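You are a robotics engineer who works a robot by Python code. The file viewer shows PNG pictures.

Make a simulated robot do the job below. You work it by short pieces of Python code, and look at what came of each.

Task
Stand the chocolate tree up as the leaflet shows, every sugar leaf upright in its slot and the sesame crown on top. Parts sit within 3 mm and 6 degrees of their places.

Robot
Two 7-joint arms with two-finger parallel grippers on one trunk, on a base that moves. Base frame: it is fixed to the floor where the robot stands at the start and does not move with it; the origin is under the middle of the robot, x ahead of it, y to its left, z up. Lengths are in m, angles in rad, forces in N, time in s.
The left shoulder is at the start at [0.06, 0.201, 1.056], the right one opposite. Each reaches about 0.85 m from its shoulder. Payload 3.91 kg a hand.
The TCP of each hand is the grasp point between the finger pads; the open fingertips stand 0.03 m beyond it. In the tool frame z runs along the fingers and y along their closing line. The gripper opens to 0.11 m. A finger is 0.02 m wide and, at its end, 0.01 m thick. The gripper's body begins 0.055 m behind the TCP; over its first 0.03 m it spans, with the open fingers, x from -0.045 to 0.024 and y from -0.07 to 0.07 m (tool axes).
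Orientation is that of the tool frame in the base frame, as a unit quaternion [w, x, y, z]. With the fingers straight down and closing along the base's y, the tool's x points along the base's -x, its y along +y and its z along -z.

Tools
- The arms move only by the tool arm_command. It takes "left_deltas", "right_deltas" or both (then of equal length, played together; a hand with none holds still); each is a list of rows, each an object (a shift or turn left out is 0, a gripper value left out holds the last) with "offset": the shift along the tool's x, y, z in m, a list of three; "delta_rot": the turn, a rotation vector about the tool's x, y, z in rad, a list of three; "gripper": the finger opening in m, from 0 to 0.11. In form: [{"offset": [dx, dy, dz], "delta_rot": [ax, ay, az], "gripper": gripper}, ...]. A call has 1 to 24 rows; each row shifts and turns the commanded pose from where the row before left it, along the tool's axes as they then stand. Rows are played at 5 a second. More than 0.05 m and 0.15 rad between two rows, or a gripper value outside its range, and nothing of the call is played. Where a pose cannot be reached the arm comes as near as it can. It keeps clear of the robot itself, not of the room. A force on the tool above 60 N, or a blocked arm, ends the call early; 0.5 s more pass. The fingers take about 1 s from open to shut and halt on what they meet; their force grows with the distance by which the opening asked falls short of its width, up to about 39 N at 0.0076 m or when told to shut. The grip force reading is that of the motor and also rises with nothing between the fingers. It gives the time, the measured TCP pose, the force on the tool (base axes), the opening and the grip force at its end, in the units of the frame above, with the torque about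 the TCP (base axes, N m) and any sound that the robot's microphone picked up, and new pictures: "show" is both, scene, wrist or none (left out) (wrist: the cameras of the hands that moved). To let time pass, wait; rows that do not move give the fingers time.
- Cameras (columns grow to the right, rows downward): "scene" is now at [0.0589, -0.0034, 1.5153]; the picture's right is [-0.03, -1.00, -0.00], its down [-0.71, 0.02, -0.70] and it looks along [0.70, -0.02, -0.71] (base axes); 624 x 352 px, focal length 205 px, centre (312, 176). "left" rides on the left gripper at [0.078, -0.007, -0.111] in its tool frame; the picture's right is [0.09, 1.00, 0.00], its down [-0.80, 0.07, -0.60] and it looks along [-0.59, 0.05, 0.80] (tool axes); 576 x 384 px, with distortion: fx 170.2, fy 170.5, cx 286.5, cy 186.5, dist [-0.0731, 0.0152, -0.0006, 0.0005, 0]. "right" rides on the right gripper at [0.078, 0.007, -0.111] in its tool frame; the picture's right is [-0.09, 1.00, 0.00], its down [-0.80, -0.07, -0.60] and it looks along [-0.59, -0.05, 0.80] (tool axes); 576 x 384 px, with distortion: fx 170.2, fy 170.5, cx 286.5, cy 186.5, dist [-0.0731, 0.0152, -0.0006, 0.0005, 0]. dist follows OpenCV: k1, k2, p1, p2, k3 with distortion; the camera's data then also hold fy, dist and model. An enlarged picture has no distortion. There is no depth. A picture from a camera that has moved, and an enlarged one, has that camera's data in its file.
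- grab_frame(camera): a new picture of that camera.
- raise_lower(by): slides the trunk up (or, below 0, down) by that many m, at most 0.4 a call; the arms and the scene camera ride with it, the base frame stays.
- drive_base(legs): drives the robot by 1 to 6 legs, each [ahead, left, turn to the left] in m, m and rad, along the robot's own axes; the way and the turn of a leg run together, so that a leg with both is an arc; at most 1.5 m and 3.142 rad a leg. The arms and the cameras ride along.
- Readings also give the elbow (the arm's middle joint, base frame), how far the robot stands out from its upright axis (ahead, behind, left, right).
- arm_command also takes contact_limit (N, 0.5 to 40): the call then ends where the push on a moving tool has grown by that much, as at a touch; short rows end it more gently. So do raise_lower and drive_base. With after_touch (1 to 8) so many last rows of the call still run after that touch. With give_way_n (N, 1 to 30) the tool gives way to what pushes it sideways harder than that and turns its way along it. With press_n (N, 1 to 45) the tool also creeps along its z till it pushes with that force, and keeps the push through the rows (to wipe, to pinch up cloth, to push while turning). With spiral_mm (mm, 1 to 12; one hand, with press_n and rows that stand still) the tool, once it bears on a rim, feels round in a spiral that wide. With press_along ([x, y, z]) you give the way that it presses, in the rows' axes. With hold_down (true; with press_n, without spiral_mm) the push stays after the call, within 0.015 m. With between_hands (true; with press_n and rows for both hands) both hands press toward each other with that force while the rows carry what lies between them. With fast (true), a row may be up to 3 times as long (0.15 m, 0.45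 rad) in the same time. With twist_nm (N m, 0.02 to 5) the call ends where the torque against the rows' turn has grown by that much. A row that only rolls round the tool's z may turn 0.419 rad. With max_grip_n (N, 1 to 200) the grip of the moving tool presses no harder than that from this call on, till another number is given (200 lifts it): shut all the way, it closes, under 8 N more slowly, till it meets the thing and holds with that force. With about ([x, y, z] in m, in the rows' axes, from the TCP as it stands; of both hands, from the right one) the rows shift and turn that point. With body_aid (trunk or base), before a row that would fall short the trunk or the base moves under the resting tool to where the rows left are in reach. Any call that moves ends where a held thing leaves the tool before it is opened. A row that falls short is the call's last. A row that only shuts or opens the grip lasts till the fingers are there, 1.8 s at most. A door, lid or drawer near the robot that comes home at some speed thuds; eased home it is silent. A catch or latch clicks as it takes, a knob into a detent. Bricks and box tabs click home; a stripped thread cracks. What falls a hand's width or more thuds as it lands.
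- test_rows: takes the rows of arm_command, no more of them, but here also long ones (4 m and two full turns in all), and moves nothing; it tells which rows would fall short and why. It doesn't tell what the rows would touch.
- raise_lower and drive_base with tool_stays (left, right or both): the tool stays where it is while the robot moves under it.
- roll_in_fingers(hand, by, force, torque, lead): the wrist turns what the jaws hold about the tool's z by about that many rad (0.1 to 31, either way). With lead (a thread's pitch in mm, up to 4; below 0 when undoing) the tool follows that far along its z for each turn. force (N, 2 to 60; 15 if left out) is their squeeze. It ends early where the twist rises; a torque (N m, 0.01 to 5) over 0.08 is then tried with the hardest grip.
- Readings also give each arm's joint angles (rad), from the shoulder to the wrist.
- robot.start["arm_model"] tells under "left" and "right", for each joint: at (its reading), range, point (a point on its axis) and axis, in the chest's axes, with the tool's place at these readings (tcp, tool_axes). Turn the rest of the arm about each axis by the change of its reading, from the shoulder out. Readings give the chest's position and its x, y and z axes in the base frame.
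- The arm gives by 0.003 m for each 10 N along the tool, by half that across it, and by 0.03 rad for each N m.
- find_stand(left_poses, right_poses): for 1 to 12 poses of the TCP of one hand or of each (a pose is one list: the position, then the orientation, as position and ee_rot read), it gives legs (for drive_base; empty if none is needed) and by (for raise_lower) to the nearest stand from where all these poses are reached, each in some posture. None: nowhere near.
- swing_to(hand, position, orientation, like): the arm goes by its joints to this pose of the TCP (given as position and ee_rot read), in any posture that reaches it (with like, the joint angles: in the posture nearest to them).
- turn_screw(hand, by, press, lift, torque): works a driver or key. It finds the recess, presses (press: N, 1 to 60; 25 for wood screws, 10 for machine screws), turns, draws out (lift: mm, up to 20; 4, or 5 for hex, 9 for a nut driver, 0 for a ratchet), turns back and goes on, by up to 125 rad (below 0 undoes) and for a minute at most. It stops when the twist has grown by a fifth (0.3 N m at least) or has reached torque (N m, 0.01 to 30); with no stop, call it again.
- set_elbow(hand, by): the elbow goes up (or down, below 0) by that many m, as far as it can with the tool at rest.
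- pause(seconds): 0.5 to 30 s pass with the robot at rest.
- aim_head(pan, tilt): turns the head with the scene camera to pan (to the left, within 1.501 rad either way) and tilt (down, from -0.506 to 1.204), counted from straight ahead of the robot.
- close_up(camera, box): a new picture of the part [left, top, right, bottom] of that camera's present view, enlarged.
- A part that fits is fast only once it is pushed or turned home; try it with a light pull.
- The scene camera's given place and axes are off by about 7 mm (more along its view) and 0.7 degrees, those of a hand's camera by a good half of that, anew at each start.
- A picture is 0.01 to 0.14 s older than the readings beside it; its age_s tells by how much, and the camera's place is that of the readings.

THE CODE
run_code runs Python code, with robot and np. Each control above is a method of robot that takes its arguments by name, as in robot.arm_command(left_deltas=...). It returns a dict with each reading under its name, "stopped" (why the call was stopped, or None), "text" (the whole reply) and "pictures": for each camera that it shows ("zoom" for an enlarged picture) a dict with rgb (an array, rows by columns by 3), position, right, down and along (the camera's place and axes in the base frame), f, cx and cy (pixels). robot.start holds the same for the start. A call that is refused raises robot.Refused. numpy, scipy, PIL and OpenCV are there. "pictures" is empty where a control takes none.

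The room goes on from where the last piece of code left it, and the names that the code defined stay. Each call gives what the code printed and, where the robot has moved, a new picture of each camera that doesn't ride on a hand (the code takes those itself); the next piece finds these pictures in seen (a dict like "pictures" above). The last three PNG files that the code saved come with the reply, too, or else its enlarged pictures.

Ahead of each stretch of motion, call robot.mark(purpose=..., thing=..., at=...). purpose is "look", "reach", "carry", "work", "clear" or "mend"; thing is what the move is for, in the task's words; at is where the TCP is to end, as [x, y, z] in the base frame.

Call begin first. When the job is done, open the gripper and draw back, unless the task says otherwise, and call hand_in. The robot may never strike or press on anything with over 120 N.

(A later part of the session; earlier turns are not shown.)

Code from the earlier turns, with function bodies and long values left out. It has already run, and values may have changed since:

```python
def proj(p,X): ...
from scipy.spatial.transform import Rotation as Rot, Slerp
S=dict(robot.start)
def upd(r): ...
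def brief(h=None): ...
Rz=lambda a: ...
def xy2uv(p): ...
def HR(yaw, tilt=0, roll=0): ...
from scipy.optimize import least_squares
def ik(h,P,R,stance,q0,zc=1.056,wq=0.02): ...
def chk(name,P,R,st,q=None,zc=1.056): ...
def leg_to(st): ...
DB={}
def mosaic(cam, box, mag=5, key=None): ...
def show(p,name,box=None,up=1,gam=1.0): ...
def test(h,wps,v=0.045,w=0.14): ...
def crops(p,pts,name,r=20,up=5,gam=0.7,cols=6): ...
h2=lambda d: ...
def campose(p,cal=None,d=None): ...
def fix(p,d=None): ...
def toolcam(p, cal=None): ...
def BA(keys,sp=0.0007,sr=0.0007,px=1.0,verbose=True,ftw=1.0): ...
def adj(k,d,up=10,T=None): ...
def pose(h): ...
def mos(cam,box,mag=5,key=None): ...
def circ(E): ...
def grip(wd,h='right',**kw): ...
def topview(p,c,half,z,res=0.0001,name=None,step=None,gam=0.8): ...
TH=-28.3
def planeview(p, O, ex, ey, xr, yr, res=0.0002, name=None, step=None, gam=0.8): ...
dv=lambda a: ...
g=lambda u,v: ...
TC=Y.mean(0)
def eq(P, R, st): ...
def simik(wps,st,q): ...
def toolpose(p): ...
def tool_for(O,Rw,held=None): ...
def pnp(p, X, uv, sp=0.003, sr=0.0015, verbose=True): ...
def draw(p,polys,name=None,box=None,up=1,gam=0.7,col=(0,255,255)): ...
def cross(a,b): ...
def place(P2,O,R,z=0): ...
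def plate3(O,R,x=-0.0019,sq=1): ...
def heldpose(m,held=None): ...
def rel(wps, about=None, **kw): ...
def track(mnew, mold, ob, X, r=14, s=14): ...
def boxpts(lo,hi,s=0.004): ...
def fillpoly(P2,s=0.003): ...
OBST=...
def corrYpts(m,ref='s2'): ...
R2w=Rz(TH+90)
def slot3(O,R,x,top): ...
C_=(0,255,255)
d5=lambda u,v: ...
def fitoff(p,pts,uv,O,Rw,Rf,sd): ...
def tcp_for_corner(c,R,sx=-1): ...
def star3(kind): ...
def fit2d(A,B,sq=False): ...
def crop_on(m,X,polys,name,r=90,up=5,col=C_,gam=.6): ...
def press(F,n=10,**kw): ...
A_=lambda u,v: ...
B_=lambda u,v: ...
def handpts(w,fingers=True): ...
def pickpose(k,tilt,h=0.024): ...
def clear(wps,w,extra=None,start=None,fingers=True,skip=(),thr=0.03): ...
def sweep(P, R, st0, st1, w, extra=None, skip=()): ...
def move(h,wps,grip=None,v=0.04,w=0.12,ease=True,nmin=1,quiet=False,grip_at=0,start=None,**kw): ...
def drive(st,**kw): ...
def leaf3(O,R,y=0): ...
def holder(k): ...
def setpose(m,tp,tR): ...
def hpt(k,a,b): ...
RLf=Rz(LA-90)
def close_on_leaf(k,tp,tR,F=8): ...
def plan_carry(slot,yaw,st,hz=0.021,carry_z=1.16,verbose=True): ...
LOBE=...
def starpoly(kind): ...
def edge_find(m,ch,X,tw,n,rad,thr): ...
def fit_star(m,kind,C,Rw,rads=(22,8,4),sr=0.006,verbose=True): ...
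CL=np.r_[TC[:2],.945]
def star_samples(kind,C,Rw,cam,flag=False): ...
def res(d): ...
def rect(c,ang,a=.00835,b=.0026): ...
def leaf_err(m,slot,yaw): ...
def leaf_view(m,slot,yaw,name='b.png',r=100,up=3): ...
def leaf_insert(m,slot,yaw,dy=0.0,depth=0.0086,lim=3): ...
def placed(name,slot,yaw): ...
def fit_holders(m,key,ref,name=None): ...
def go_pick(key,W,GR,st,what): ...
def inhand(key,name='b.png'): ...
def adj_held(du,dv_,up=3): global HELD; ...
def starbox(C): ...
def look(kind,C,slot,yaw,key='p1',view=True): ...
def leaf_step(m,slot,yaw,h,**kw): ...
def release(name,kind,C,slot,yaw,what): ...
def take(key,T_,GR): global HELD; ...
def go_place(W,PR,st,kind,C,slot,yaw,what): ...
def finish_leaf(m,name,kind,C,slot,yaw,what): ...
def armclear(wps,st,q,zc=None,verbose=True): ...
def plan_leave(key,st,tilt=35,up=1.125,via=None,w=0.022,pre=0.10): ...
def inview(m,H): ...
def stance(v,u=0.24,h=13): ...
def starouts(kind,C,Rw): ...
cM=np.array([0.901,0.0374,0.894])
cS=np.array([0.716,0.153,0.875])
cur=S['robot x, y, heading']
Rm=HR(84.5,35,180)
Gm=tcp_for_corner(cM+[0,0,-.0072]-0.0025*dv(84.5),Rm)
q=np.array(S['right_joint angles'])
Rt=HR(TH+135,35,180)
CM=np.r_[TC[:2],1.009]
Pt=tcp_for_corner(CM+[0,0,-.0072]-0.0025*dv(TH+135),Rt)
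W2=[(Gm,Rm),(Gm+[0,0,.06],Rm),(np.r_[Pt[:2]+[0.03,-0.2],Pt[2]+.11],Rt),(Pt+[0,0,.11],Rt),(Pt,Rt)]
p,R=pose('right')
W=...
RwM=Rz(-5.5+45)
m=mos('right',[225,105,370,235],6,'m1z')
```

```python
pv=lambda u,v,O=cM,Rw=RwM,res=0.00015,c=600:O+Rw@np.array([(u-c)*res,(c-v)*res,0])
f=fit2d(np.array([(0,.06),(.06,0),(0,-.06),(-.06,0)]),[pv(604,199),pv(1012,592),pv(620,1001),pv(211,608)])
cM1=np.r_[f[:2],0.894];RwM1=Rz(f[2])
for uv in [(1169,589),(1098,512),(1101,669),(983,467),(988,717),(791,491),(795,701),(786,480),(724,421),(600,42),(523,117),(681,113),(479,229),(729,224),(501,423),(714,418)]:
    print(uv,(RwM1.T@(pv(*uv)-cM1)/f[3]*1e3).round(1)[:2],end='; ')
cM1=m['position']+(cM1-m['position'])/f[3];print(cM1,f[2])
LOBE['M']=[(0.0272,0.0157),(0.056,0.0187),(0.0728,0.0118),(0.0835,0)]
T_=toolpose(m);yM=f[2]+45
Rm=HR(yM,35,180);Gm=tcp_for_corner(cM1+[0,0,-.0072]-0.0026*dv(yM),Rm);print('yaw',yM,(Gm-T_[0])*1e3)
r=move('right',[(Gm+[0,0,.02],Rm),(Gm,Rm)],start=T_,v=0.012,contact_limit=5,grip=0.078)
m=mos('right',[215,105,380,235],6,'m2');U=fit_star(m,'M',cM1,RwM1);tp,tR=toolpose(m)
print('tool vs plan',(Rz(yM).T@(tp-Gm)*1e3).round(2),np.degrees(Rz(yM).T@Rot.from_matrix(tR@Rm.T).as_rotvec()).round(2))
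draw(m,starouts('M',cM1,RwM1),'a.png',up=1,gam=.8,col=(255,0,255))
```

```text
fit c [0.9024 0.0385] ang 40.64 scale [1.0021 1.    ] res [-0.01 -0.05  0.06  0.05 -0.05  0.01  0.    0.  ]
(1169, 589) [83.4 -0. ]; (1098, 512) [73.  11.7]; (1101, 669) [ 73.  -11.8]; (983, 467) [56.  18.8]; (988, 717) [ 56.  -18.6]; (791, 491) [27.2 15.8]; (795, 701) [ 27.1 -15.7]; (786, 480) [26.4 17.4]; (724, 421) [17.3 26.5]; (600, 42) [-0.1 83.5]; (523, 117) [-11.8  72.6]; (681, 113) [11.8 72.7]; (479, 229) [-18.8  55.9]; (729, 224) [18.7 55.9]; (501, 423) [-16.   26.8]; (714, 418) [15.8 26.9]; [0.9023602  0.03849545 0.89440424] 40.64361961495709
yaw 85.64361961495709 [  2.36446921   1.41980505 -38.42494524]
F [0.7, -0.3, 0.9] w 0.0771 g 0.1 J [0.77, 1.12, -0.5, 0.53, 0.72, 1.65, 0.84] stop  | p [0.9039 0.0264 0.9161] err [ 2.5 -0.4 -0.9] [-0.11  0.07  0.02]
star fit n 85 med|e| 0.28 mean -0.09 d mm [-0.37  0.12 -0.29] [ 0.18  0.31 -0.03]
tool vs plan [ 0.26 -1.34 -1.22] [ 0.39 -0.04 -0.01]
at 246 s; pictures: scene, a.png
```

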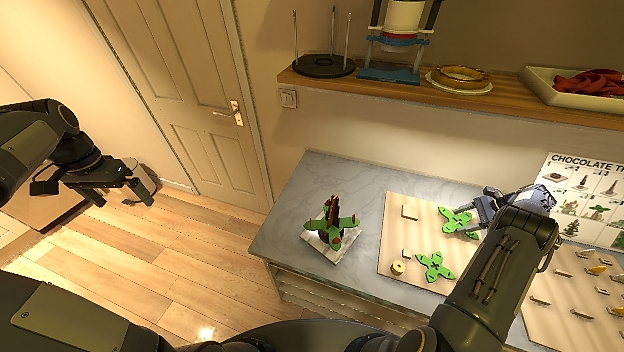

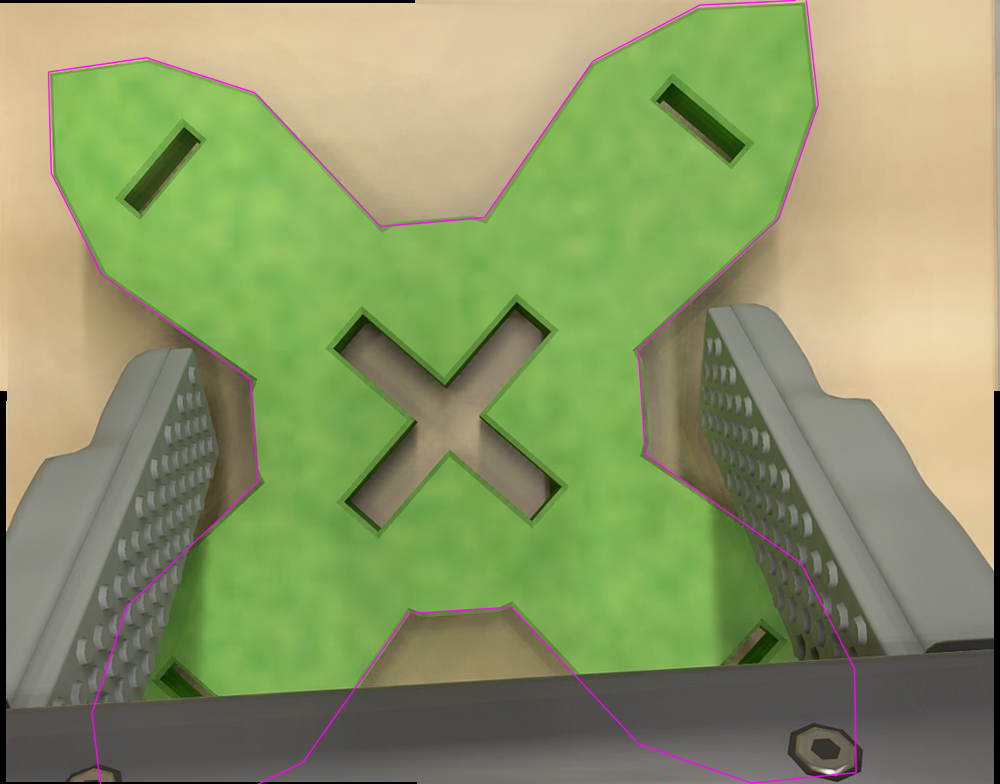

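```python
d=Rz(yM)@np.array([-0.0002,0.0013,0.0008])
r=upd(robot.arm_command(right_deltas=[{'offset':[float(x) for x in tR.T@d],'gripper':0.07}],max_grip_n=12))
r=upd(robot.arm_command(right_deltas=[{'gripper':0.0}],max_grip_n=12));print('w',S['right_grip_width'],'g',S['right_grasp_force'],'F',S['right_ft_force'])
m=mos('right',[215,105,380,235],6,'m3');U=fit_star(m,'M',cM1,RwM1);tp,tR=toolpose(m)
print('tool vs plan',(Rz(yM).T@(tp-Gm)*1e3).round(2),np.degrees(Rz(yM).T@Rot.from_matrix(tR@Rm.T).as_rotvec()).round(2))
if 0.058<S['right_grip_width']<0.068:
    robot.mark(purpose='carry',thing='middle star',at=[float(x) for x in Pt])
    r=rel([[0,0,0.03]],v=0.012)
    m=mos('right',[215,100,380,235],6,'m4');U=fit_star(m,'M',cM1+[0,0,.03],RwM1,sr=0.03);tp,tR=toolpose(m)
    print('tool vs plan',(Rz(yM).T@(tp-Gm)*1e3).round(2),np.degrees(Rz(yM).T@Rot.from_matrix(tR@Rm.T).as_rotvec()).round(2))
    HELD=(tR.T@(cM1+[0,0,.03]-tp),tR.T@RwM1);print(HELD)
    draw(m,starouts('M',cM1+[0,0,.03],RwM1),'a.png',up=1,gam=.8,col=(255,0,255))
```

```text
w 0.0613 g 9.6 F [0.2, -1.3, 0.0]
star fit n 79 med|e| 0.52 mean -0.09 d mm [-0.76 -0.74  2.02] [ 0.14 -0.12  0.05]
tool vs plan [-0.33 -0.29  1.72] [ 0.43 -0.15  0.03]
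F [-0.3, 0.2, -0.6] w 0.0608 g 10.7 J [0.76, 1.06, -0.5, 0.56, 0.71, 1.68, 0.85] stop  | p [0.8995 0.0257 0.9463] err [-2.7 -1.1 -0.5] [ 0.1  -0.49 -0.1 ]
star fit n 110 med|e| 0.53 mean 0.03 d mm [ 3.   -0.19  2.88] [0.24 0.34 0.12]
tool vs plan [-0.7  -0.26 32.15] [ 0.42 -0.35 -0.  ]
(array([-4.16612456e-03, -7.74832850e-05,  2.74328436e-02]), array([[ 0.57976229,  0.57376945,  0.57850179],
       [ 0.70709683, -0.70707861, -0.00734306],
       [ 0.40483301,  0.41331401, -0.81564806]]))
at 249 s; pictures: scene, a.png
```

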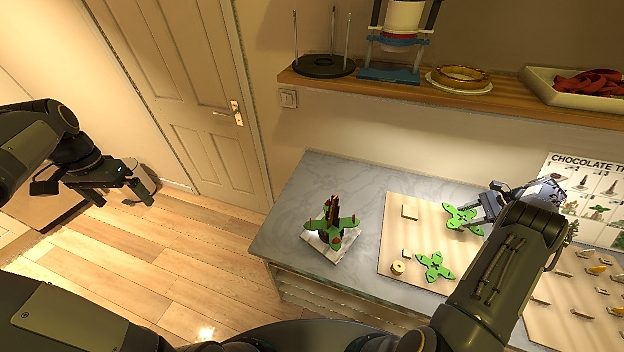

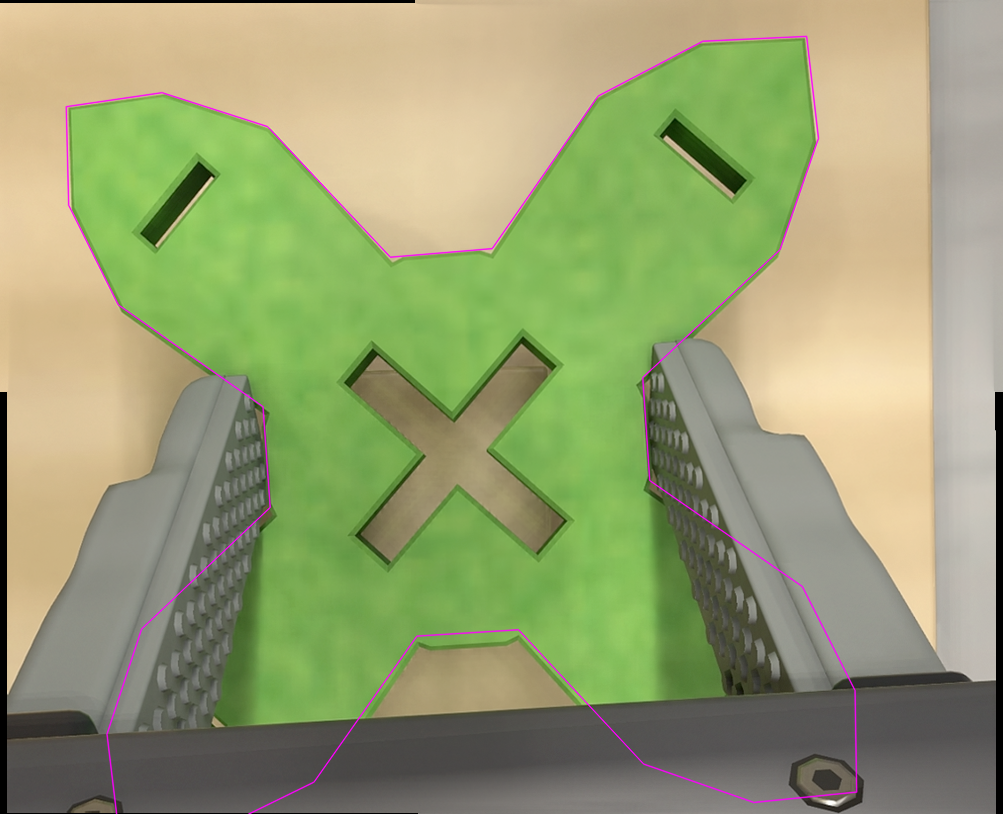

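```python
def fit_held(t,X,uv,H0,sq0=0.98,sr=0.01,sp=0.003):
    X=np.array(X,float);uv=np.array(uv,float)
    def mod(x):
        R=Rot.from_rotvec(x[3:6]).as_matrix()@H0[1];P=(X@R.T)*[1,x[6],1]+H0[0]+x[:3];return P,R
    def res(x):
        P,R=mod(x);return np.r_[(np.array([proj(t,a) for a in P])-uv).ravel(),x[:3]/sp,x[3:6]/sr,(x[6]-sq0)/0.02]
    s=least_squares(res,np.r_[np.zeros(6),sq0],x_scale=1e-3);print('held d mm',(s.x[:3]*1e3).round(2),'deg',np.degrees(s.x[3:6]).round(2),'sq %.4f'%s.x[6],'res',s.fun[:-7].round(1))
    return H0[0]+s.x[:3],mod(s.x)[1]
a_,b_=.0214,.0044
XM=[(b_,a_,0),(-b_,a_,0),(a_,b_,0),(a_,-b_,0),(b_,-a_,0),(-b_,-a_,0),(-a_,-b_,0),(-a_,b_,0),(0,.06,0),(.06,0,0)]
UV=[(372,343),(339,382),(523,329),(563,366),(572,521),(538,560),(388,571),(349,534),(179,203),(703,155)]
HELD=fit_held(toolcam(DB['m4']),XM,UV,HELD);print(HELD[0])
p,R=pose('right');print('star up in world',R@HELD[1][:,2],'centre',p+R@HELD[0])
RwMt=Rz(TH+90);Pt,Rt=tool_for(CM,RwMt);print(Pt,np.degrees(Rot.from_matrix(Rt@HR(TH+135,35,180).T).as_rotvec()))
OBST.pop('starM0',None)
ex=(star3('M')-[0,0,.01])@HELD[1].T+HELD[0]
Rmid=Slerp([0,1],Rot.from_matrix([R,Rt]))([.4,.8]).as_matrix()
W=[(np.array([0.86,0.07,0.985]),R),(np.array([0.785,0.20,1.06]),Rmid[0]),(np.array([0.765,0.36,1.145]),Rmid[1]),(Pt+[0,0,.112],Rt),(Pt+[0,0,.101],Rt)]
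clear(W,0.061,ex);armclear([(p,R)]+W,cur,np.array(S['right_joint angles']));test('right',W)
```

```text
held d mm [ 0.03  0.12 -2.49] deg [-0.46  0.47 -0.21] sq 0.9718 res [ 1.2 -2.4 -0.9  0.9 -1.5 -0.2  0.  -0.4  1.2 -1.6 -1.   1.6  1.2  0.1
 -0.3  0.4 -0.2  0.4  0.3  1.2]
[-4.13606415e-03  4.36634313e-05  2.49437678e-02]
star up in world [-0.01530351 -0.00327024  0.99987755] centre [0.90034711 0.03662185 0.9235089 ]
[0.77108212 0.50101705 1.03182586] [-0.38105493  0.84626376  0.09844149]
49 {'table': (0.0464, 0), 'shelf': (0.057, 15), 'plate2': (0.0076, 48, [-0.014, 0.0, 0.03]), 'plate1': (0.0079, 48, [-0.002, 0.003, 0.038])}
   [ 0.6   0.82 -0.54  0.99  0.66  1.54  0.77] e 0.000 m 0.46 [(0.63, 1.29), (0.7, 1.25), (0.85, 1.15), (0.85, 1.1)]
   [ 0.24  0.42 -0.55  1.56  0.47  1.37  0.82] e 0.000 m 0.63 [(0.53, 1.4), (0.61, 1.34), (0.78, 1.23), (0.77, 1.17)]
   [-0.15  0.25 -0.42  1.66  0.36  1.35  1.23] e 0.000 m 0.66 [(0.47, 1.43), (0.56, 1.39), (0.76, 1.31), (0.74, 1.26)]
   [-0.36  0.42 -0.3   1.59  0.41  1.22  1.45] e 0.000 m 0.79 [(0.5, 1.43), (0.58, 1.39), (0.75, 1.31), (0.74, 1.25)]
   [-0.35  0.43 -0.3   1.6   0.41  1.19  1.43] e 0.000 m 0.82 [(0.51, 1.42), (0.59, 1.38), (0.75, 1.3), (0.74, 1.24)]
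arm axis to shelf (np.float64(0.125), array([0.794, 0.152, 1.264]), array([0.776, 0.269, 1.096]))
every row is in reach
at 249 s; pictures: scene
```

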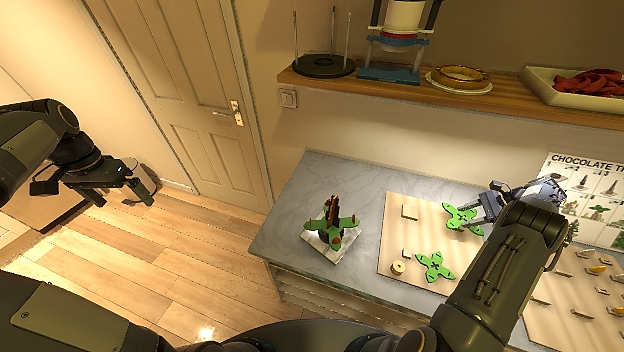

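```python
HELD=(HELD[0],Rot.from_rotvec(np.radians([0.23,-0.23,0.1])).as_matrix()@HELD[1]);Pt,Rt=tool_for(CM,RwMt)
W[-2]=(Pt+[0,0,.112],Rt);W[-1]=(Pt+[0,0,.100],Rt)
r=move('right',W,v=0.032,w=0.1)
m=mos('right',[200,80,390,235],6,'m5');U=fit_star(m,'L',CL,R2w)
O,Rw=heldpose(m);print('star rel trunk',(RwMt.T@(O-CM)*1e3).round(2),np.degrees(Rot.from_matrix(RwMt.T@Rw).as_rotvec()).round(2))
draw(m,starouts('L',CL,R2w),'a.png',up=1,gam=.8,col=(255,0,255))
crop_on(m,O,[place(cross(.013,.003),np.r_[TC[:2],1.0925],R2w),place(cross(.0214,.0044),O,Rw)],'b.png',r=150,up=2.2,col=[C_,(255,0,255)])
```

```text
F [0.5, 0.0, -1.2] w 0.0608 g 10.2 J [-0.37, 0.43, -0.32, 1.62, 0.43, 1.18, 1.41] stop  | p [0.7722 0.5016 1.1291] err [ 1.2  0.7 -2.6] [-0.29  0.32  0.08]
star fit n 36 med|e| 0.09 mean -0.01 d mm [1.19 1.17 1.1 ] [ 0.05 -0.05 -0.24]
star rel trunk [ 2.77 -1.18 98.43] [ 0.13  0.35 -0.16]
at 254 s; pictures: scene, a.png, b.png
```

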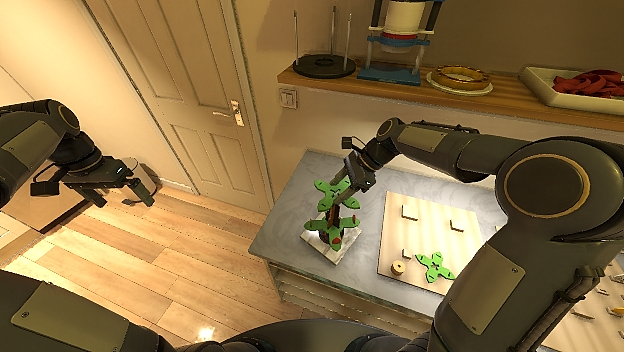

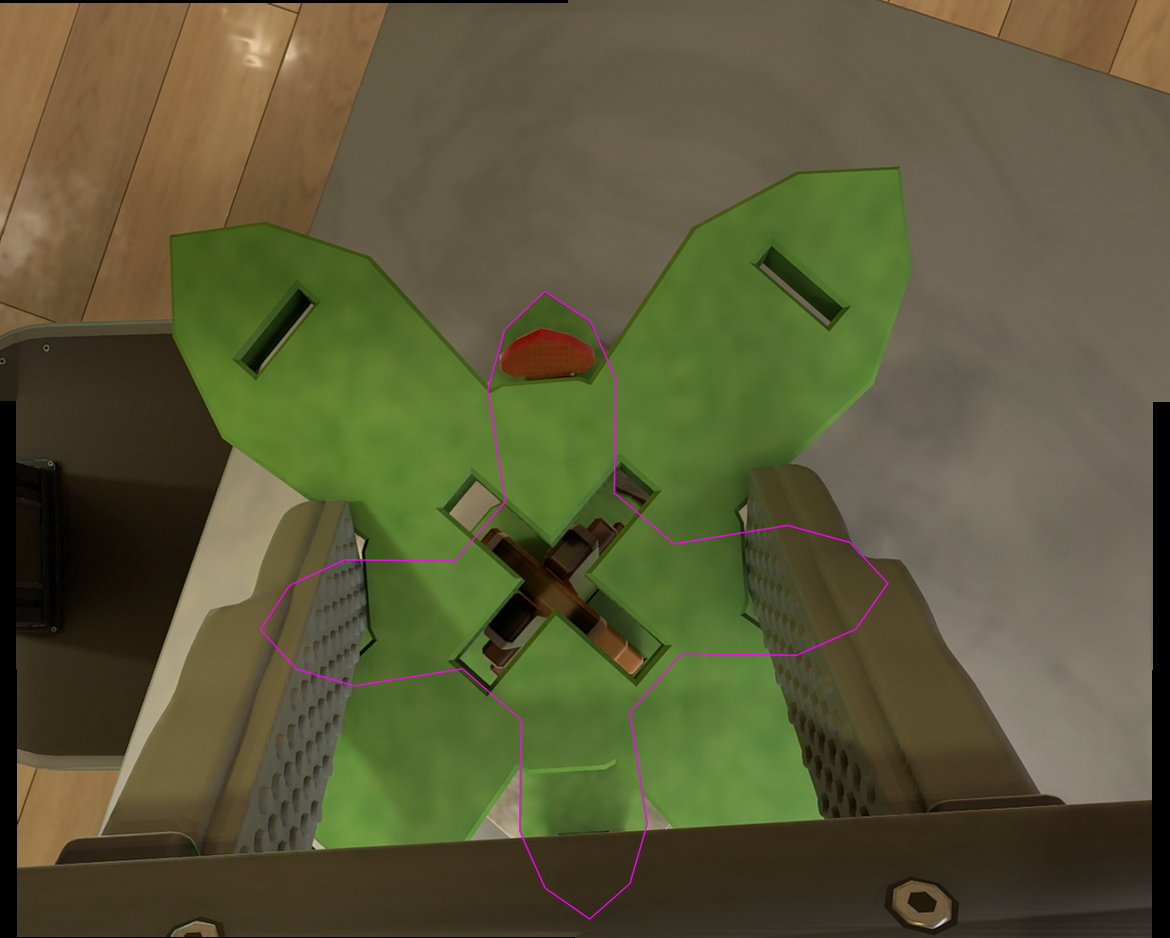

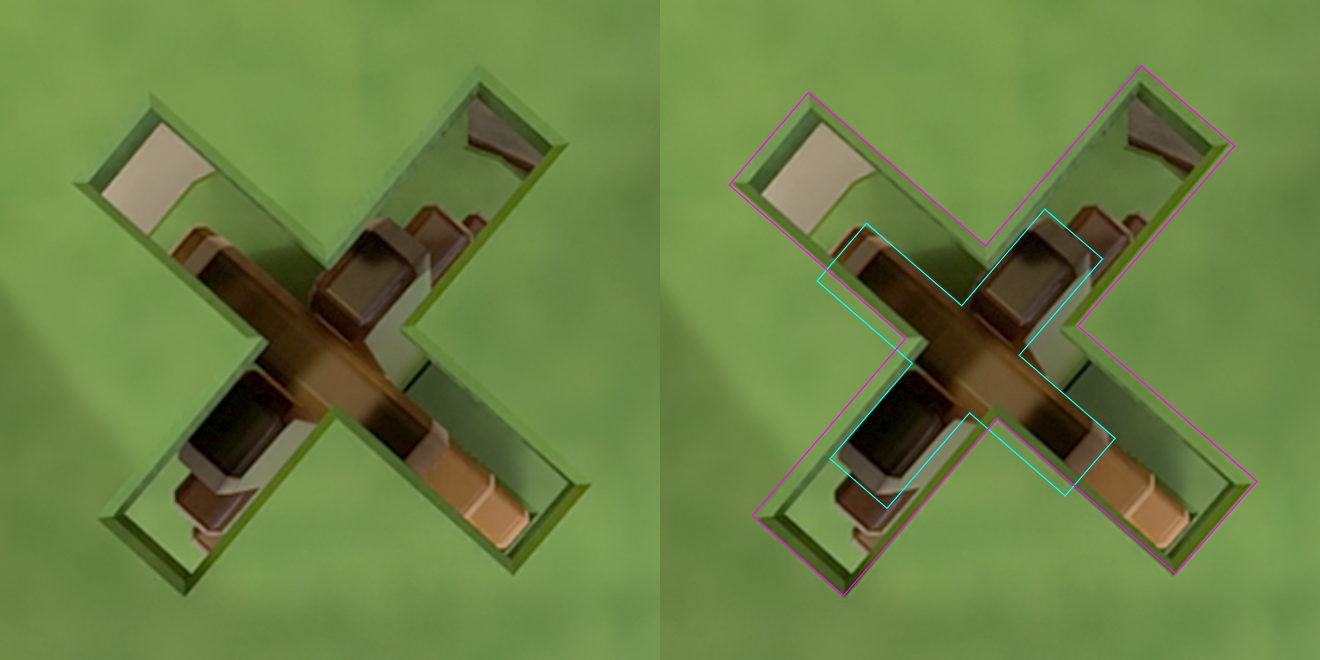

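```python
TT=np.r_[TC[:2],1.0925]+RwMt@np.array([.00064,.00021,0])
r=rel([np.r_[(TT-O)[:2],1.1035-O[2]]],v=0.003,contact_limit=4)
def lookM(key,ztop=1.0925,hw=.013):
    m=mos('right',[230,110,350,225],6,key);U=fit_star(m,'L',CL,R2w) if 0 else None
    m=mos('right',[200,80,390,235],6,key);U=fit_star(m,'L',CL,R2w)
    O,Rw=heldpose(m);print('star rel trunk',(RwMt.T@(O-np.r_[TT[:2],CM[2]])*1e3).round(2),np.degrees(Rot.from_matrix(RwMt.T@Rw).as_rotvec()).round(2))
    crop_on(m,O,[place(cross(hw,.003),np.r_[TT[:2],ztop],R2w),place(cross(.0214,.0044),O,Rw)],'b.png',r=150,up=2.2,col=[C_,(255,0,255)]);return m,O,Rw
m,O,Rw=lookM('m6')
```

```text
F [-0.2, 0.4, -1.2] w 0.0608 g 10.0 J [-0.37, 0.42, -0.32, 1.64, 0.43, 1.17, 1.41] stop  | p [0.7703 0.5015 1.127 ] err [0.4 1.1 1.7] [-0.18  0.01 -0.01]
star fit n 40 med|e| 0.14 mean -0.02 d mm [0.91 0.78 0.44] [ 0.04 -0.03 -0.24]
star rel trunk [ 0.58  0.24 95.54] [ 0.07  0.53 -0.17]
at 255 s; pictures: scene, b.png
```

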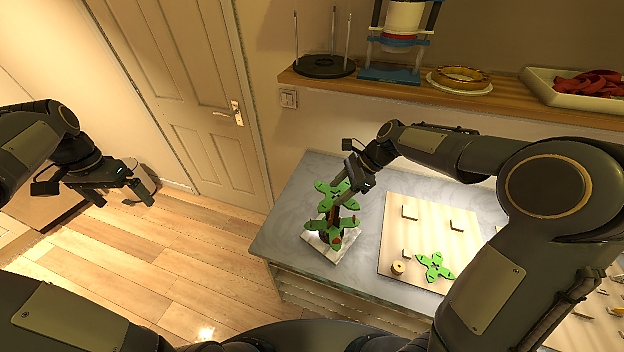

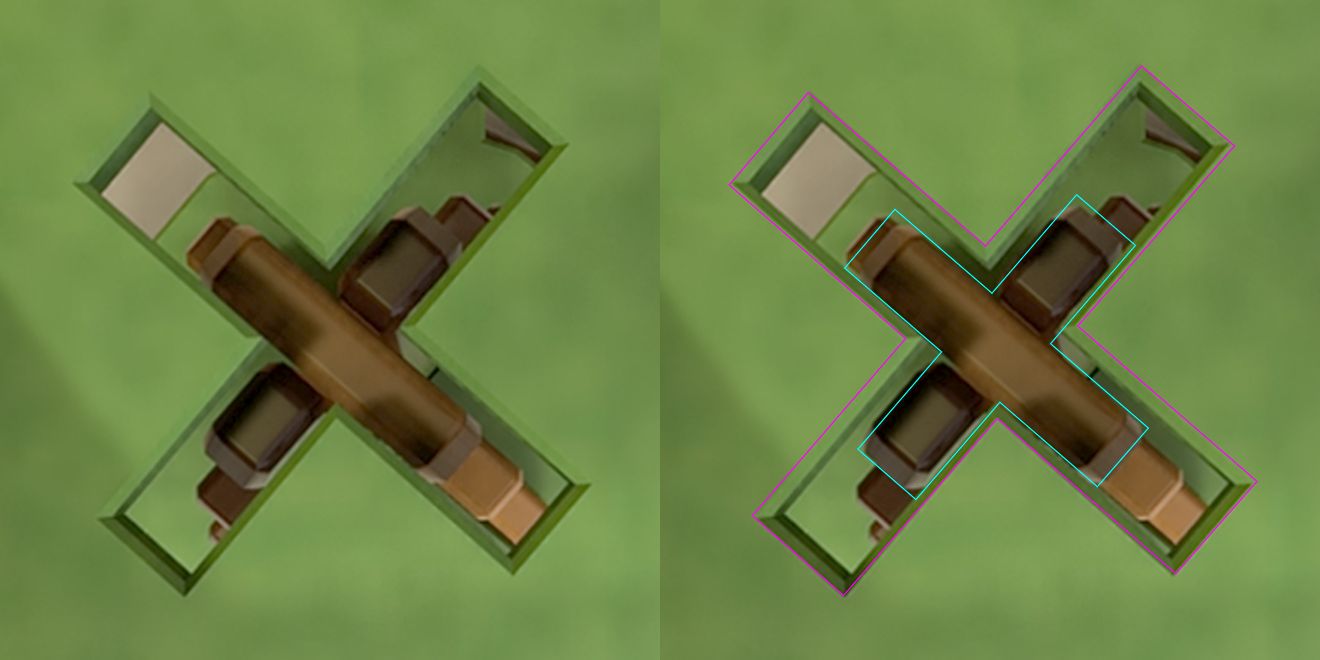

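```python
r=upd(robot.raise_lower(by=-0.091,contact_limit=5));brief('right')
m,O,Rw=lookM('m7',1.0603,.02)
draw(m,starouts('L',CL,R2w),'a.png',up=0.8,gam=.8,col=(255,0,255))
```

```text
right p [0.7713, 0.5003, 1.036] q [-0.247, 0.571, 0.764, 0.171] F [-0.4, 0.1, -1.0] M [-0.07, 0.04, 0.0] w 0.0608 g 10.3 J [-0.384, 0.429, -0.351, 1.637, 0.442, 1.173, 1.396] el [0.5441, 0.2811, 1.3357]
t 261.6 stopped None base [0.2995, 0.4868, 0.231] chest [0.3029, 0.4882, 1.0302]
star fit n 91 med|e| 0.17 mean -0.03 d mm [0.49 1.78 1.02] [ 0.06  0.   -0.19]
star rel trunk [-0.01 -0.47  4.66] [ 0.19  0.49 -0.16]
at 262 s; pictures: scene, b.png, a.png
```

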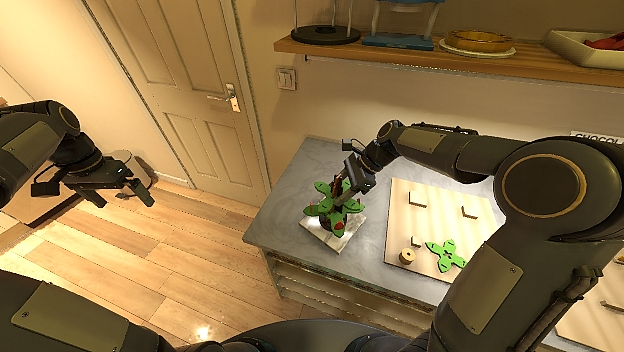

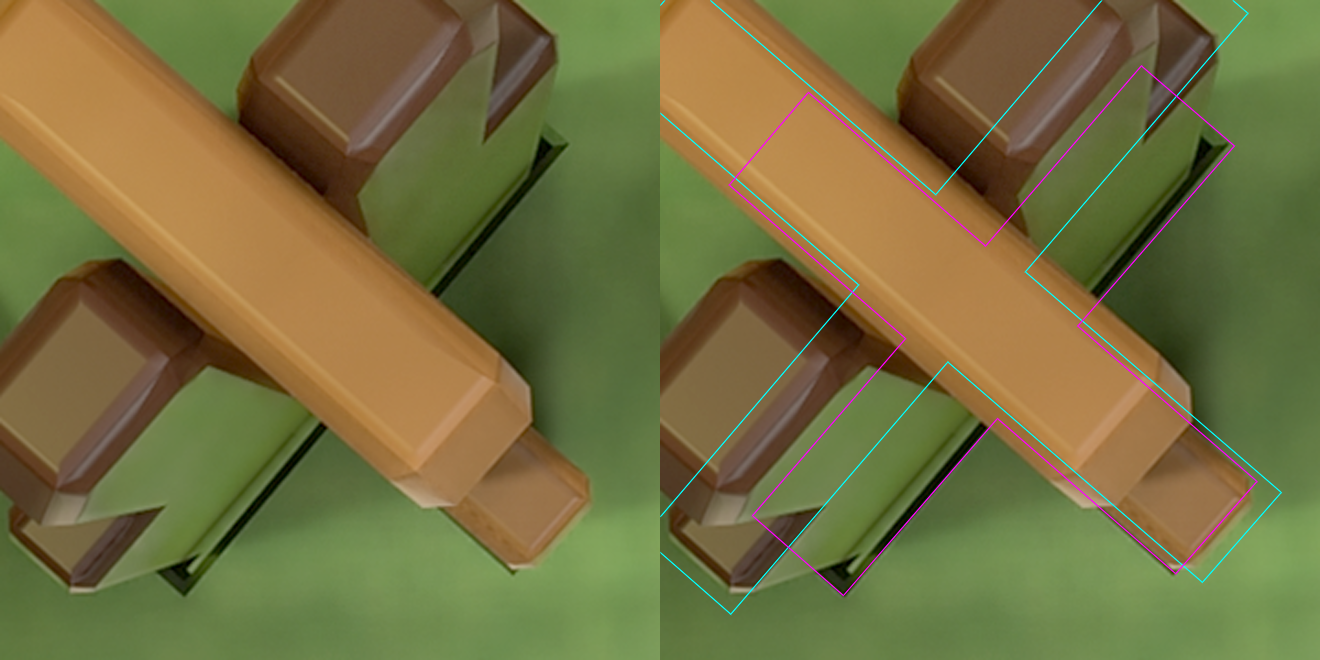

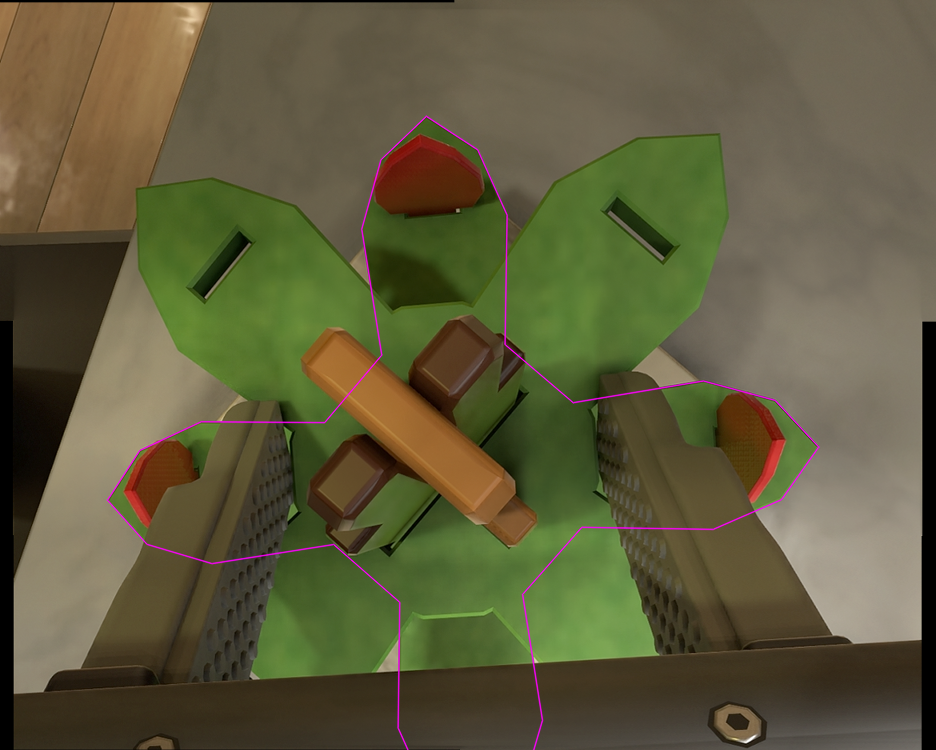

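```python
r=rel([[0,0,-0.0075]],v=0.001,contact_limit=3,ease=False)
m=mos('right',[200,80,390,235],6,'m8');U=fit_star(m,'L',CL,R2w);O,Rw=heldpose(m);e=RwMt.T@(O-np.r_[TT[:2],CM[2]])*1e3;print('star rel',e.round(2),np.degrees(Rot.from_matrix(RwMt.T@Rw).as_rotvec()).round(2),S['stopped'])
if e[2]<2.0:
    robot.mark(purpose='clear',thing='middle star',at=[float(x) for x in pose('right')[0]+[0,0,.1]])
    r=upd(robot.arm_command(right_deltas=[{'gripper':0.075}]));print(S['right_grip_width'],S['right_ft_force'])
    m=mos('right',[200,80,390,235],6,'m9');U=fit_star(m,'L',CL,R2w)
    draw(m,starouts('L',CL,R2w)+starouts('M',CM,RwMt)+[rect(CM+.06*dv(TH+k),TH+k) for k in(90,180)],'a.png',up=1,gam=.8,col=(255,0,255))
```

```text
F [0.4, 0.2, -1.2] w 0.0608 g 10.5 J [-0.38, 0.44, -0.35, 1.64, 0.44, 1.16, 1.39] stop stopped in row 7 (right hand): the force | p [0.772  0.4993 1.0311] err [ 0.8 -0.2  3.2] [ 0.13 -0.05  0.06]
star fit n 88 med|e| 0.17 mean -0.03 d mm [-0.08  1.97  1.41] [-0.05  0.02 -0.23]
star rel [-0.13 -0.78  0.74] [ 0.17  0.46 -0.14] stopped in row 7 (right hand): the force on the tool changed by as much as was asked; the commanded pose now lies on the row's line, as far along as the tool got
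0.0743 [0.5, 0.4, -0.5]
star fit n 72 med|e| 0.16 mean -0.05 d mm [1.01 1.58 0.7 ] [-0.02  0.04 -0.21]
at 264 s; pictures: scene, a.png
```

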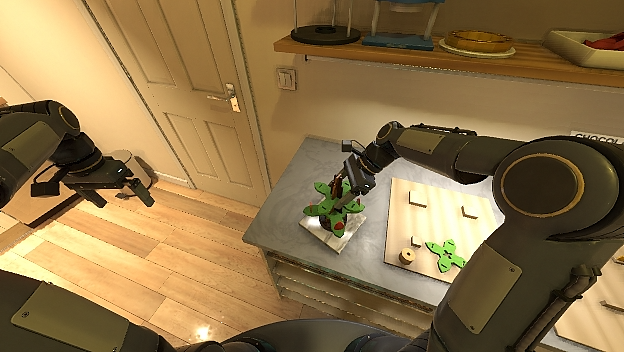

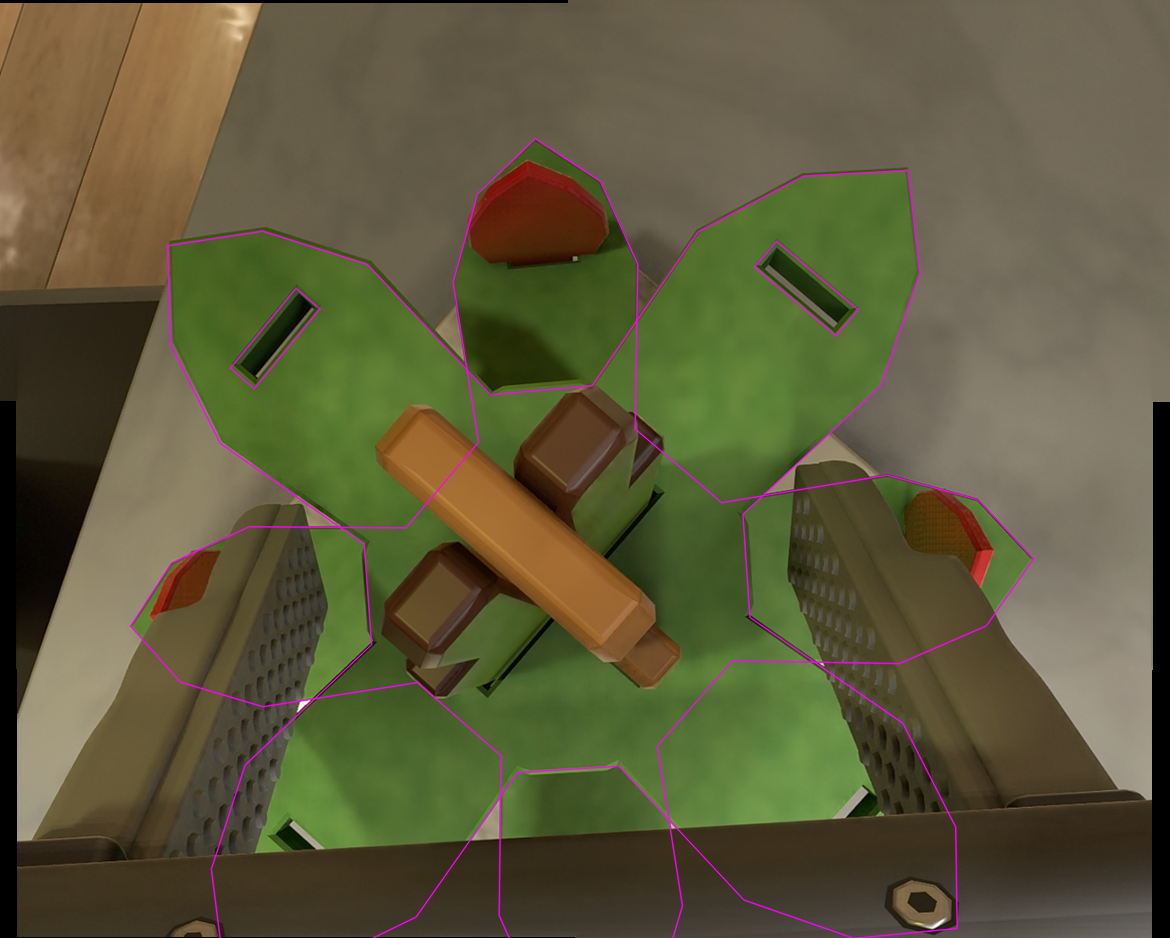

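```python
CM=np.r_[TC[:2],1.010];OBST['starM']=star3('M')@RwMt.T+CM-[0,0,.01]
SM={k:CM+0.06*dv(TH+k) for k in(0,90,180,270)}
HL=(np.array([0.0135,0.0001,0.042]),HR(0,35).T)
qn=np.array([-0.5,0.7,-0.5,1.5,-0.3,0.9,1.3])
def ikn(P,R,st,zc=1.12):
    q,e,mg,el=ik('right',P,R,st,qn,zc=zc,wq=0.02);return '%s e%.3f m%.2f'%(q.round(1).tolist(),e,mg)
for v_ in(0.25,0.32,0.40):
    st=stance(v_);print('== v',v_)
    for k in['L3','L5','R1','R2','L1','L6','R3','R5']: print(' ',k,ikn(*pickpose(k,35),st))
    for k,y in[(0,TH+90),(180,TH+90),(90,TH),(270,TH),(180,TH-90)]:
        P,R=tool_for(SM[k]+[0,0,.002],Rz(y),HL);print('  slot',k,round(y),ikn(P,R,st),'| up',ikn(P+[0,0,.09],R,st))
```

```text
== v 0.25
  L3 [0.1, 0.8, -1.0, 1.8, -0.3, 0.3, 1.5] e0.000 m0.89
  L5 [0.3, 0.9, -0.8, 1.3, -0.3, 0.7, 1.5] e0.000 m1.12
  R1 [0.4, 0.7, -1.1, 2.0, -0.4, 0.0, 1.3] e0.000 m0.67
  R2 [0.3, 0.7, -1.0, 1.8, -0.3, 0.2, 1.3] e0.000 m0.83
  L1 [0.1, 0.8, -1.2, 2.1, -0.3, -0.0, 1.3] e0.000 m0.51
  L6 [0.4, 1.0, -0.8, 1.0, -0.3, 0.8, 1.5] e0.000 m0.92
  R3 [0.4, 0.8, -0.9, 1.6, -0.3, 0.3, 1.3] e0.000 m1.03
  R5 [0.5, 0.9, -0.8, 1.1, -0.3, 0.7, 1.3] e0.000 m1.10
  slot 0 62 [-0.4, 0.9, 0.3, 1.3, -0.5, 0.6, -0.0] e0.000 m1.11 | up [-0.4, 0.8, 0.2, 1.2, -0.4, 0.8, -0.1] e0.000 m1.12
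  slot 180 62 [-0.6, 0.9, 0.2, 1.4, -0.6, 0.5, 0.3] e0.000 m1.14 | up [-0.7, 0.8, 0.2, 1.3, -0.5, 0.7, 0.2] e0.000 m1.24
  slot 90 -28 [-0.9, 1.7, -0.5, 0.0, -0.3, 1.6, 1.5] e0.197 m0.00 | up [-0.9, 1.5, -0.5, 0.0, -0.3, 1.7, 1.4] e0.359 m0.00
  slot 270 -28 [-1.1, 1.2, -0.5, 1.1, -0.4, 1.2, 1.7] e0.000 m0.81 | up [-1.1, 1.1, -0.5, 0.9, -0.4, 1.4, 1.6] e0.000 m0.61
  slot 180 -118 [-0.8, 1.5, -0.4, 0.3, 0.1, 2.0, 3.0] e0.920 m0.00 | up [-0.9, 1.4, -0.4, 0.4, 0.0, 2.0, 3.0] e1.172 m0.00
== v 0.32
  L3 [0.4, 0.8, -0.9, 1.6, -0.3, 0.3, 1.3] e0.000 m1.04
  L5 [0.5, 1.0, -0.8, 1.1, -0.3, 0.7, 1.3] e0.000 m1.07
  R1 [0.7, 0.6, -0.8, 1.8, -0.4, 0.1, 1.2] e0.000 m0.88
  R2 [0.6, 0.7, -0.8, 1.6, -0.3, 0.2, 1.2] e0.000 m1.04
  L1 [0.4, 0.7, -1.1, 2.0, -0.4, 0.0, 1.2] e0.000 m0.69
  L6 [0.6, 1.1, -0.7, 0.7, -0.3, 0.9, 1.3] e0.001 m0.70
  R3 [0.6, 0.8, -0.8, 1.4, -0.3, 0.4, 1.2] e0.000 m1.23
  R5 [0.7, 1.0, -0.7, 0.9, -0.2, 0.7, 1.2] e0.000 m0.86
  slot 0 62 [-0.2, 0.8, 0.3, 1.5, -0.6, 0.5, -0.1] e0.000 m1.13 | up [-0.3, 0.7, 0.3, 1.4, -0.4, 0.7, -0.2] e0.000 m1.26
  slot 180 62 [-0.5, 0.8, 0.2, 1.7, -0.7, 0.4, 0.3] e0.000 m0.96 | up [-0.6, 0.6, 0.2, 1.6, -0.5, 0.6, 0.2] e0.000 m1.09
  slot 90 -28 [-1.0, 1.4, -0.5, 0.7, -0.4, 1.3, 1.6] e0.001 m0.66 | up [-1.0, 1.3, -0.5, 0.5, -0.4, 1.6, 1.5] e0.001 m0.44
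  slot 270 -28 [-1.2, 1.0, -0.5, 1.4, -0.5, 1.0, 1.7] e0.000 m0.97 | up [-1.2, 0.9, -0.5, 1.3, -0.5, 1.3, 1.6] e0.000 m0.75
  slot 180 -118 [-0.8, 1.5, -0.4, 0.4, 0.0, 2.0, 3.0] e0.464 m0.00 | up [-0.9, 1.3, -0.4, 0.5, 0.0, 2.0, 2.9] e0.761 m0.00
== v 0.4
  L3 [0.7, 0.8, -0.8, 1.4, -0.3, 0.4, 1.2] e0.000 m1.27
  L5 [0.7, 1.0, -0.7, 0.8, -0.2, 0.8, 1.2] e0.000 m0.78
  R1 [1.0, 0.7, -0.6, 1.5, -0.3, 0.2, 0.9] e0.000 m1.16
  R2 [0.9, 0.7, -0.6, 1.3, -0.2, 0.3, 1.0] e0.000 m1.29
  L1 [0.7, 0.6, -0.8, 1.7, -0.4, 0.1, 1.1] e0.000 m0.93
  L6 [0.9, 1.3, -0.5, 0.2, -0.2, 1.1, 1.2] e0.003 m0.18
  R3 [0.9, 0.8, -0.6, 1.1, -0.2, 0.5, 1.0] e0.000 m1.09
  R5 [0.9, 1.1, -0.5, 0.4, -0.2, 0.9, 1.0] e0.001 m0.38
  slot 0 62 [0.0, 0.6, 0.4, 1.7, -0.5, 0.5, -0.2] e0.001 m0.93 | up [-0.1, 0.5, 0.3, 1.6, -0.3, 0.7, -0.4] e0.001 m1.06
  slot 180 62 [-0.4, 0.6, 0.2, 1.9, -0.7, 0.3, 0.3] e0.000 m0.72 | up [-0.5, 0.4, 0.2, 1.8, -0.4, 0.6, 0.0] e0.000 m0.85
  slot 90 -28 [-1.0, 1.1, -0.5, 1.2, -0.4, 1.1, 1.6] e0.000 m0.90 | up [-1.1, 1.0, -0.5, 1.1, -0.5, 1.3, 1.5] e0.000 m0.70
  slot 270 -28 [-1.2, 0.8, -0.6, 1.7, -0.6, 0.9, 1.8] e0.000 m0.92 | up [-1.2, 0.7, -0.5, 1.6, -0.6, 1.1, 1.7] e0.000 m0.86
  slot 180 -118 [-0.8, 1.4, -0.5, 0.6, 0.1, 2.0, 2.8] e0.001 m0.01 | up [-0.9, 1.2, -0.5, 0.7, 0.0, 2.0, 2.8] e0.337 m0.00
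at 264 s; pictures: none, as the robot has not moved
```

```python
stY=stance(0.36)
def here(): return np.array(S['robot x, y, heading'],float)
def go_pick(key,W,GR,st,what,nclear=1,grip_at=0.4):
    G,Rg=GR
    if nclear:
        r=move('right',W[:nclear],v=0.03,quiet=True)
        if r['stopped']: return
    robot.mark(purpose='reach',thing=what,at=[float(x) for x in G])
    r=move('right',W[nclear:]+([(G+[0,0,0.038],Rg)] if st is None else []),grip=0.022,grip_at=grip_at,v=0.04,w=0.13)
    if r['stopped']: return
    if st is not None:
        r=drive(st)
        if r['stopped']: return
        r=move('right',[(G+[0,0,0.038],Rg)],v=0.03)
    m=mos('right',[190,70,400,215],6,'hi'+key);tp,tR=fit_holders(m,key,'hi','a.png')
    print('tool vs plan',(RLf.T@(tp-G)*1e3).round(2),np.degrees(RLf.T@Rot.from_matrix(tR@Rg.T).as_rotvec()).round(2));return tp,tR
p,R=pose('right');key='L5';GR=pickpose(key,35);Pq,Rq=eq(GR[0]+[0,0,.075],GR[1],stY)
p1=p+[0,0,.09];W=[(np.array([0.785,0.36,1.11]),Slerp([0,1],Rot.from_matrix([R,Rq]))(0.1).as_matrix()),(Pq,Rq)]
o1=clear([(p1,R)]+W,0.075);o2=sweep(Pq,Rq,here(),stY,0.022);armclear([(p1,R)]+W,here(),np.array(S['right_joint angles']),zc=1.12)
```

```text
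67 {'starM': (0.0021, 0, [0.007, 0.038, 0.03]), 'plate1': (0.0144, 0, [0.022, -0.012, -0.055]), 'table': (0.0982, 66), 'plate2': (0.0207, 2, [-0.004, 0.038, 0.011]), 'shelf': (0.032, 51)}
15 {'table': (0.0982, 0)}
   [-0.21  0.36 -0.48  1.62  0.3   1.29  1.22] e 0.000 m 0.71 [(0.5, 1.43), (0.59, 1.38), (0.78, 1.29), (0.76, 1.23)]
   [ 0.51  0.88 -0.86  0.97 -0.1   0.82  1.11] e 0.000 m 0.94 [(0.64, 1.28), (0.71, 1.24), (0.84, 1.16), (0.84, 1.11)]
arm axis to shelf (np.float64(0.097), array([0.82 , 0.095, 1.253]), array([0.806, 0.076, 1.049]))
at 264 s; pictures: none, as the robot has not moved
```

```python
r=upd(robot.raise_lower(by=0.09));print(r['stopped'],S['chest position'])
T_=go_pick(key,W,GR,stY,'yellow sugar leaf',nclear=0,grip_at=0.5)
```

```text
None [0.3033, 0.4878, 1.1213]
F [-0.9, 0.4, 0.7] w 0.0387 g 0.1 J [0.52, 0.86, -0.84, 1.0, -0.12, 0.81, 1.11] stop  | p [ 0.8237 -0.1814  0.9951] err [-0.2 -1.   0.6] [ 0.3  -0.06 -0.11]
base [0.2845, 0.332, 0.225] None
F [0.5, 0.0, -0.4] w 0.0231 g 0.1 J [0.53, 0.92, -0.84, 1.01, -0.1, 0.74, 1.15] stop  | p [ 0.8035 -0.3388  0.9584] err [-0.3  2.5  0.9] [ 0.3  -0.23 -0.26]
holders n 9 rms 0.41 d [ 1.08 -1.39 -3.19] [ 0.01 -0.04  0.01]
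tool vs plan [-1.27  0.66 35.68] [ 0.22  0.35 -0.25]
at 274 s; pictures: scene, a.png
```

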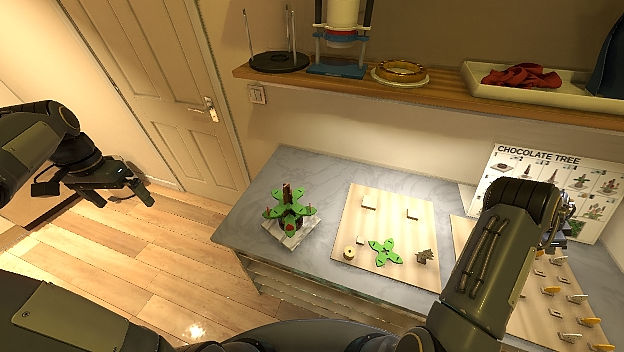

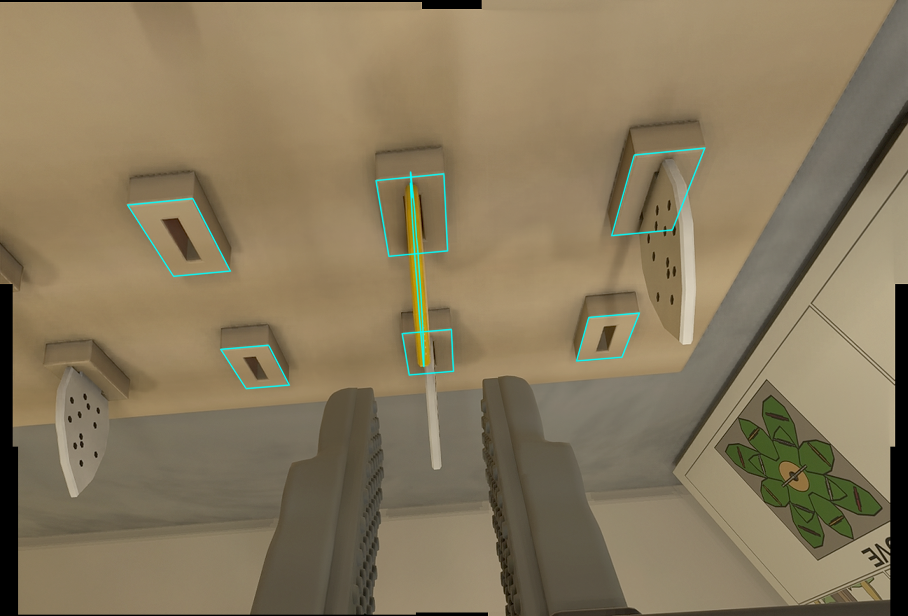

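```python
take(key,T_,GR)
```

```text
F [-0.6, 0.7, -0.2] w 0.0231 g 0.1 J [0.56, 0.99, -0.83, 1.0, -0.1, 0.69, 1.18] stop  | p [ 0.8039 -0.3418  0.9207] err [ 0.  -0.5  1.2] [-0.12  0.25  0.02]
holders n 10 rms 0.41 d [ 0.08  0.38 -0.14] [-0.01 -0.    0.02]
tool vs plan [0.13 0.18 1.04] [-0.23 -0.16  0.04]
grip w 0.0021 g 21.1 F [-0.1, 0.0, 0.7]
holders n 7 rms 0.46 d [ 0.88 -1.09 -2.63] [-0.    0.   -0.02]
moved while closing [-0.75  0.51 -0.81]
F [0.5, 0.1, 0.3] w 0.0021 g 20.5 J [0.54, 0.95, -0.84, 1.01, -0.11, 0.72, 1.16] stop  | p [ 0.8018 -0.3402  0.9465] err [-0.8 -0.3 -0.5] [0.03 0.05 0.  ]
at 280 s; pictures: scene, b.png
```

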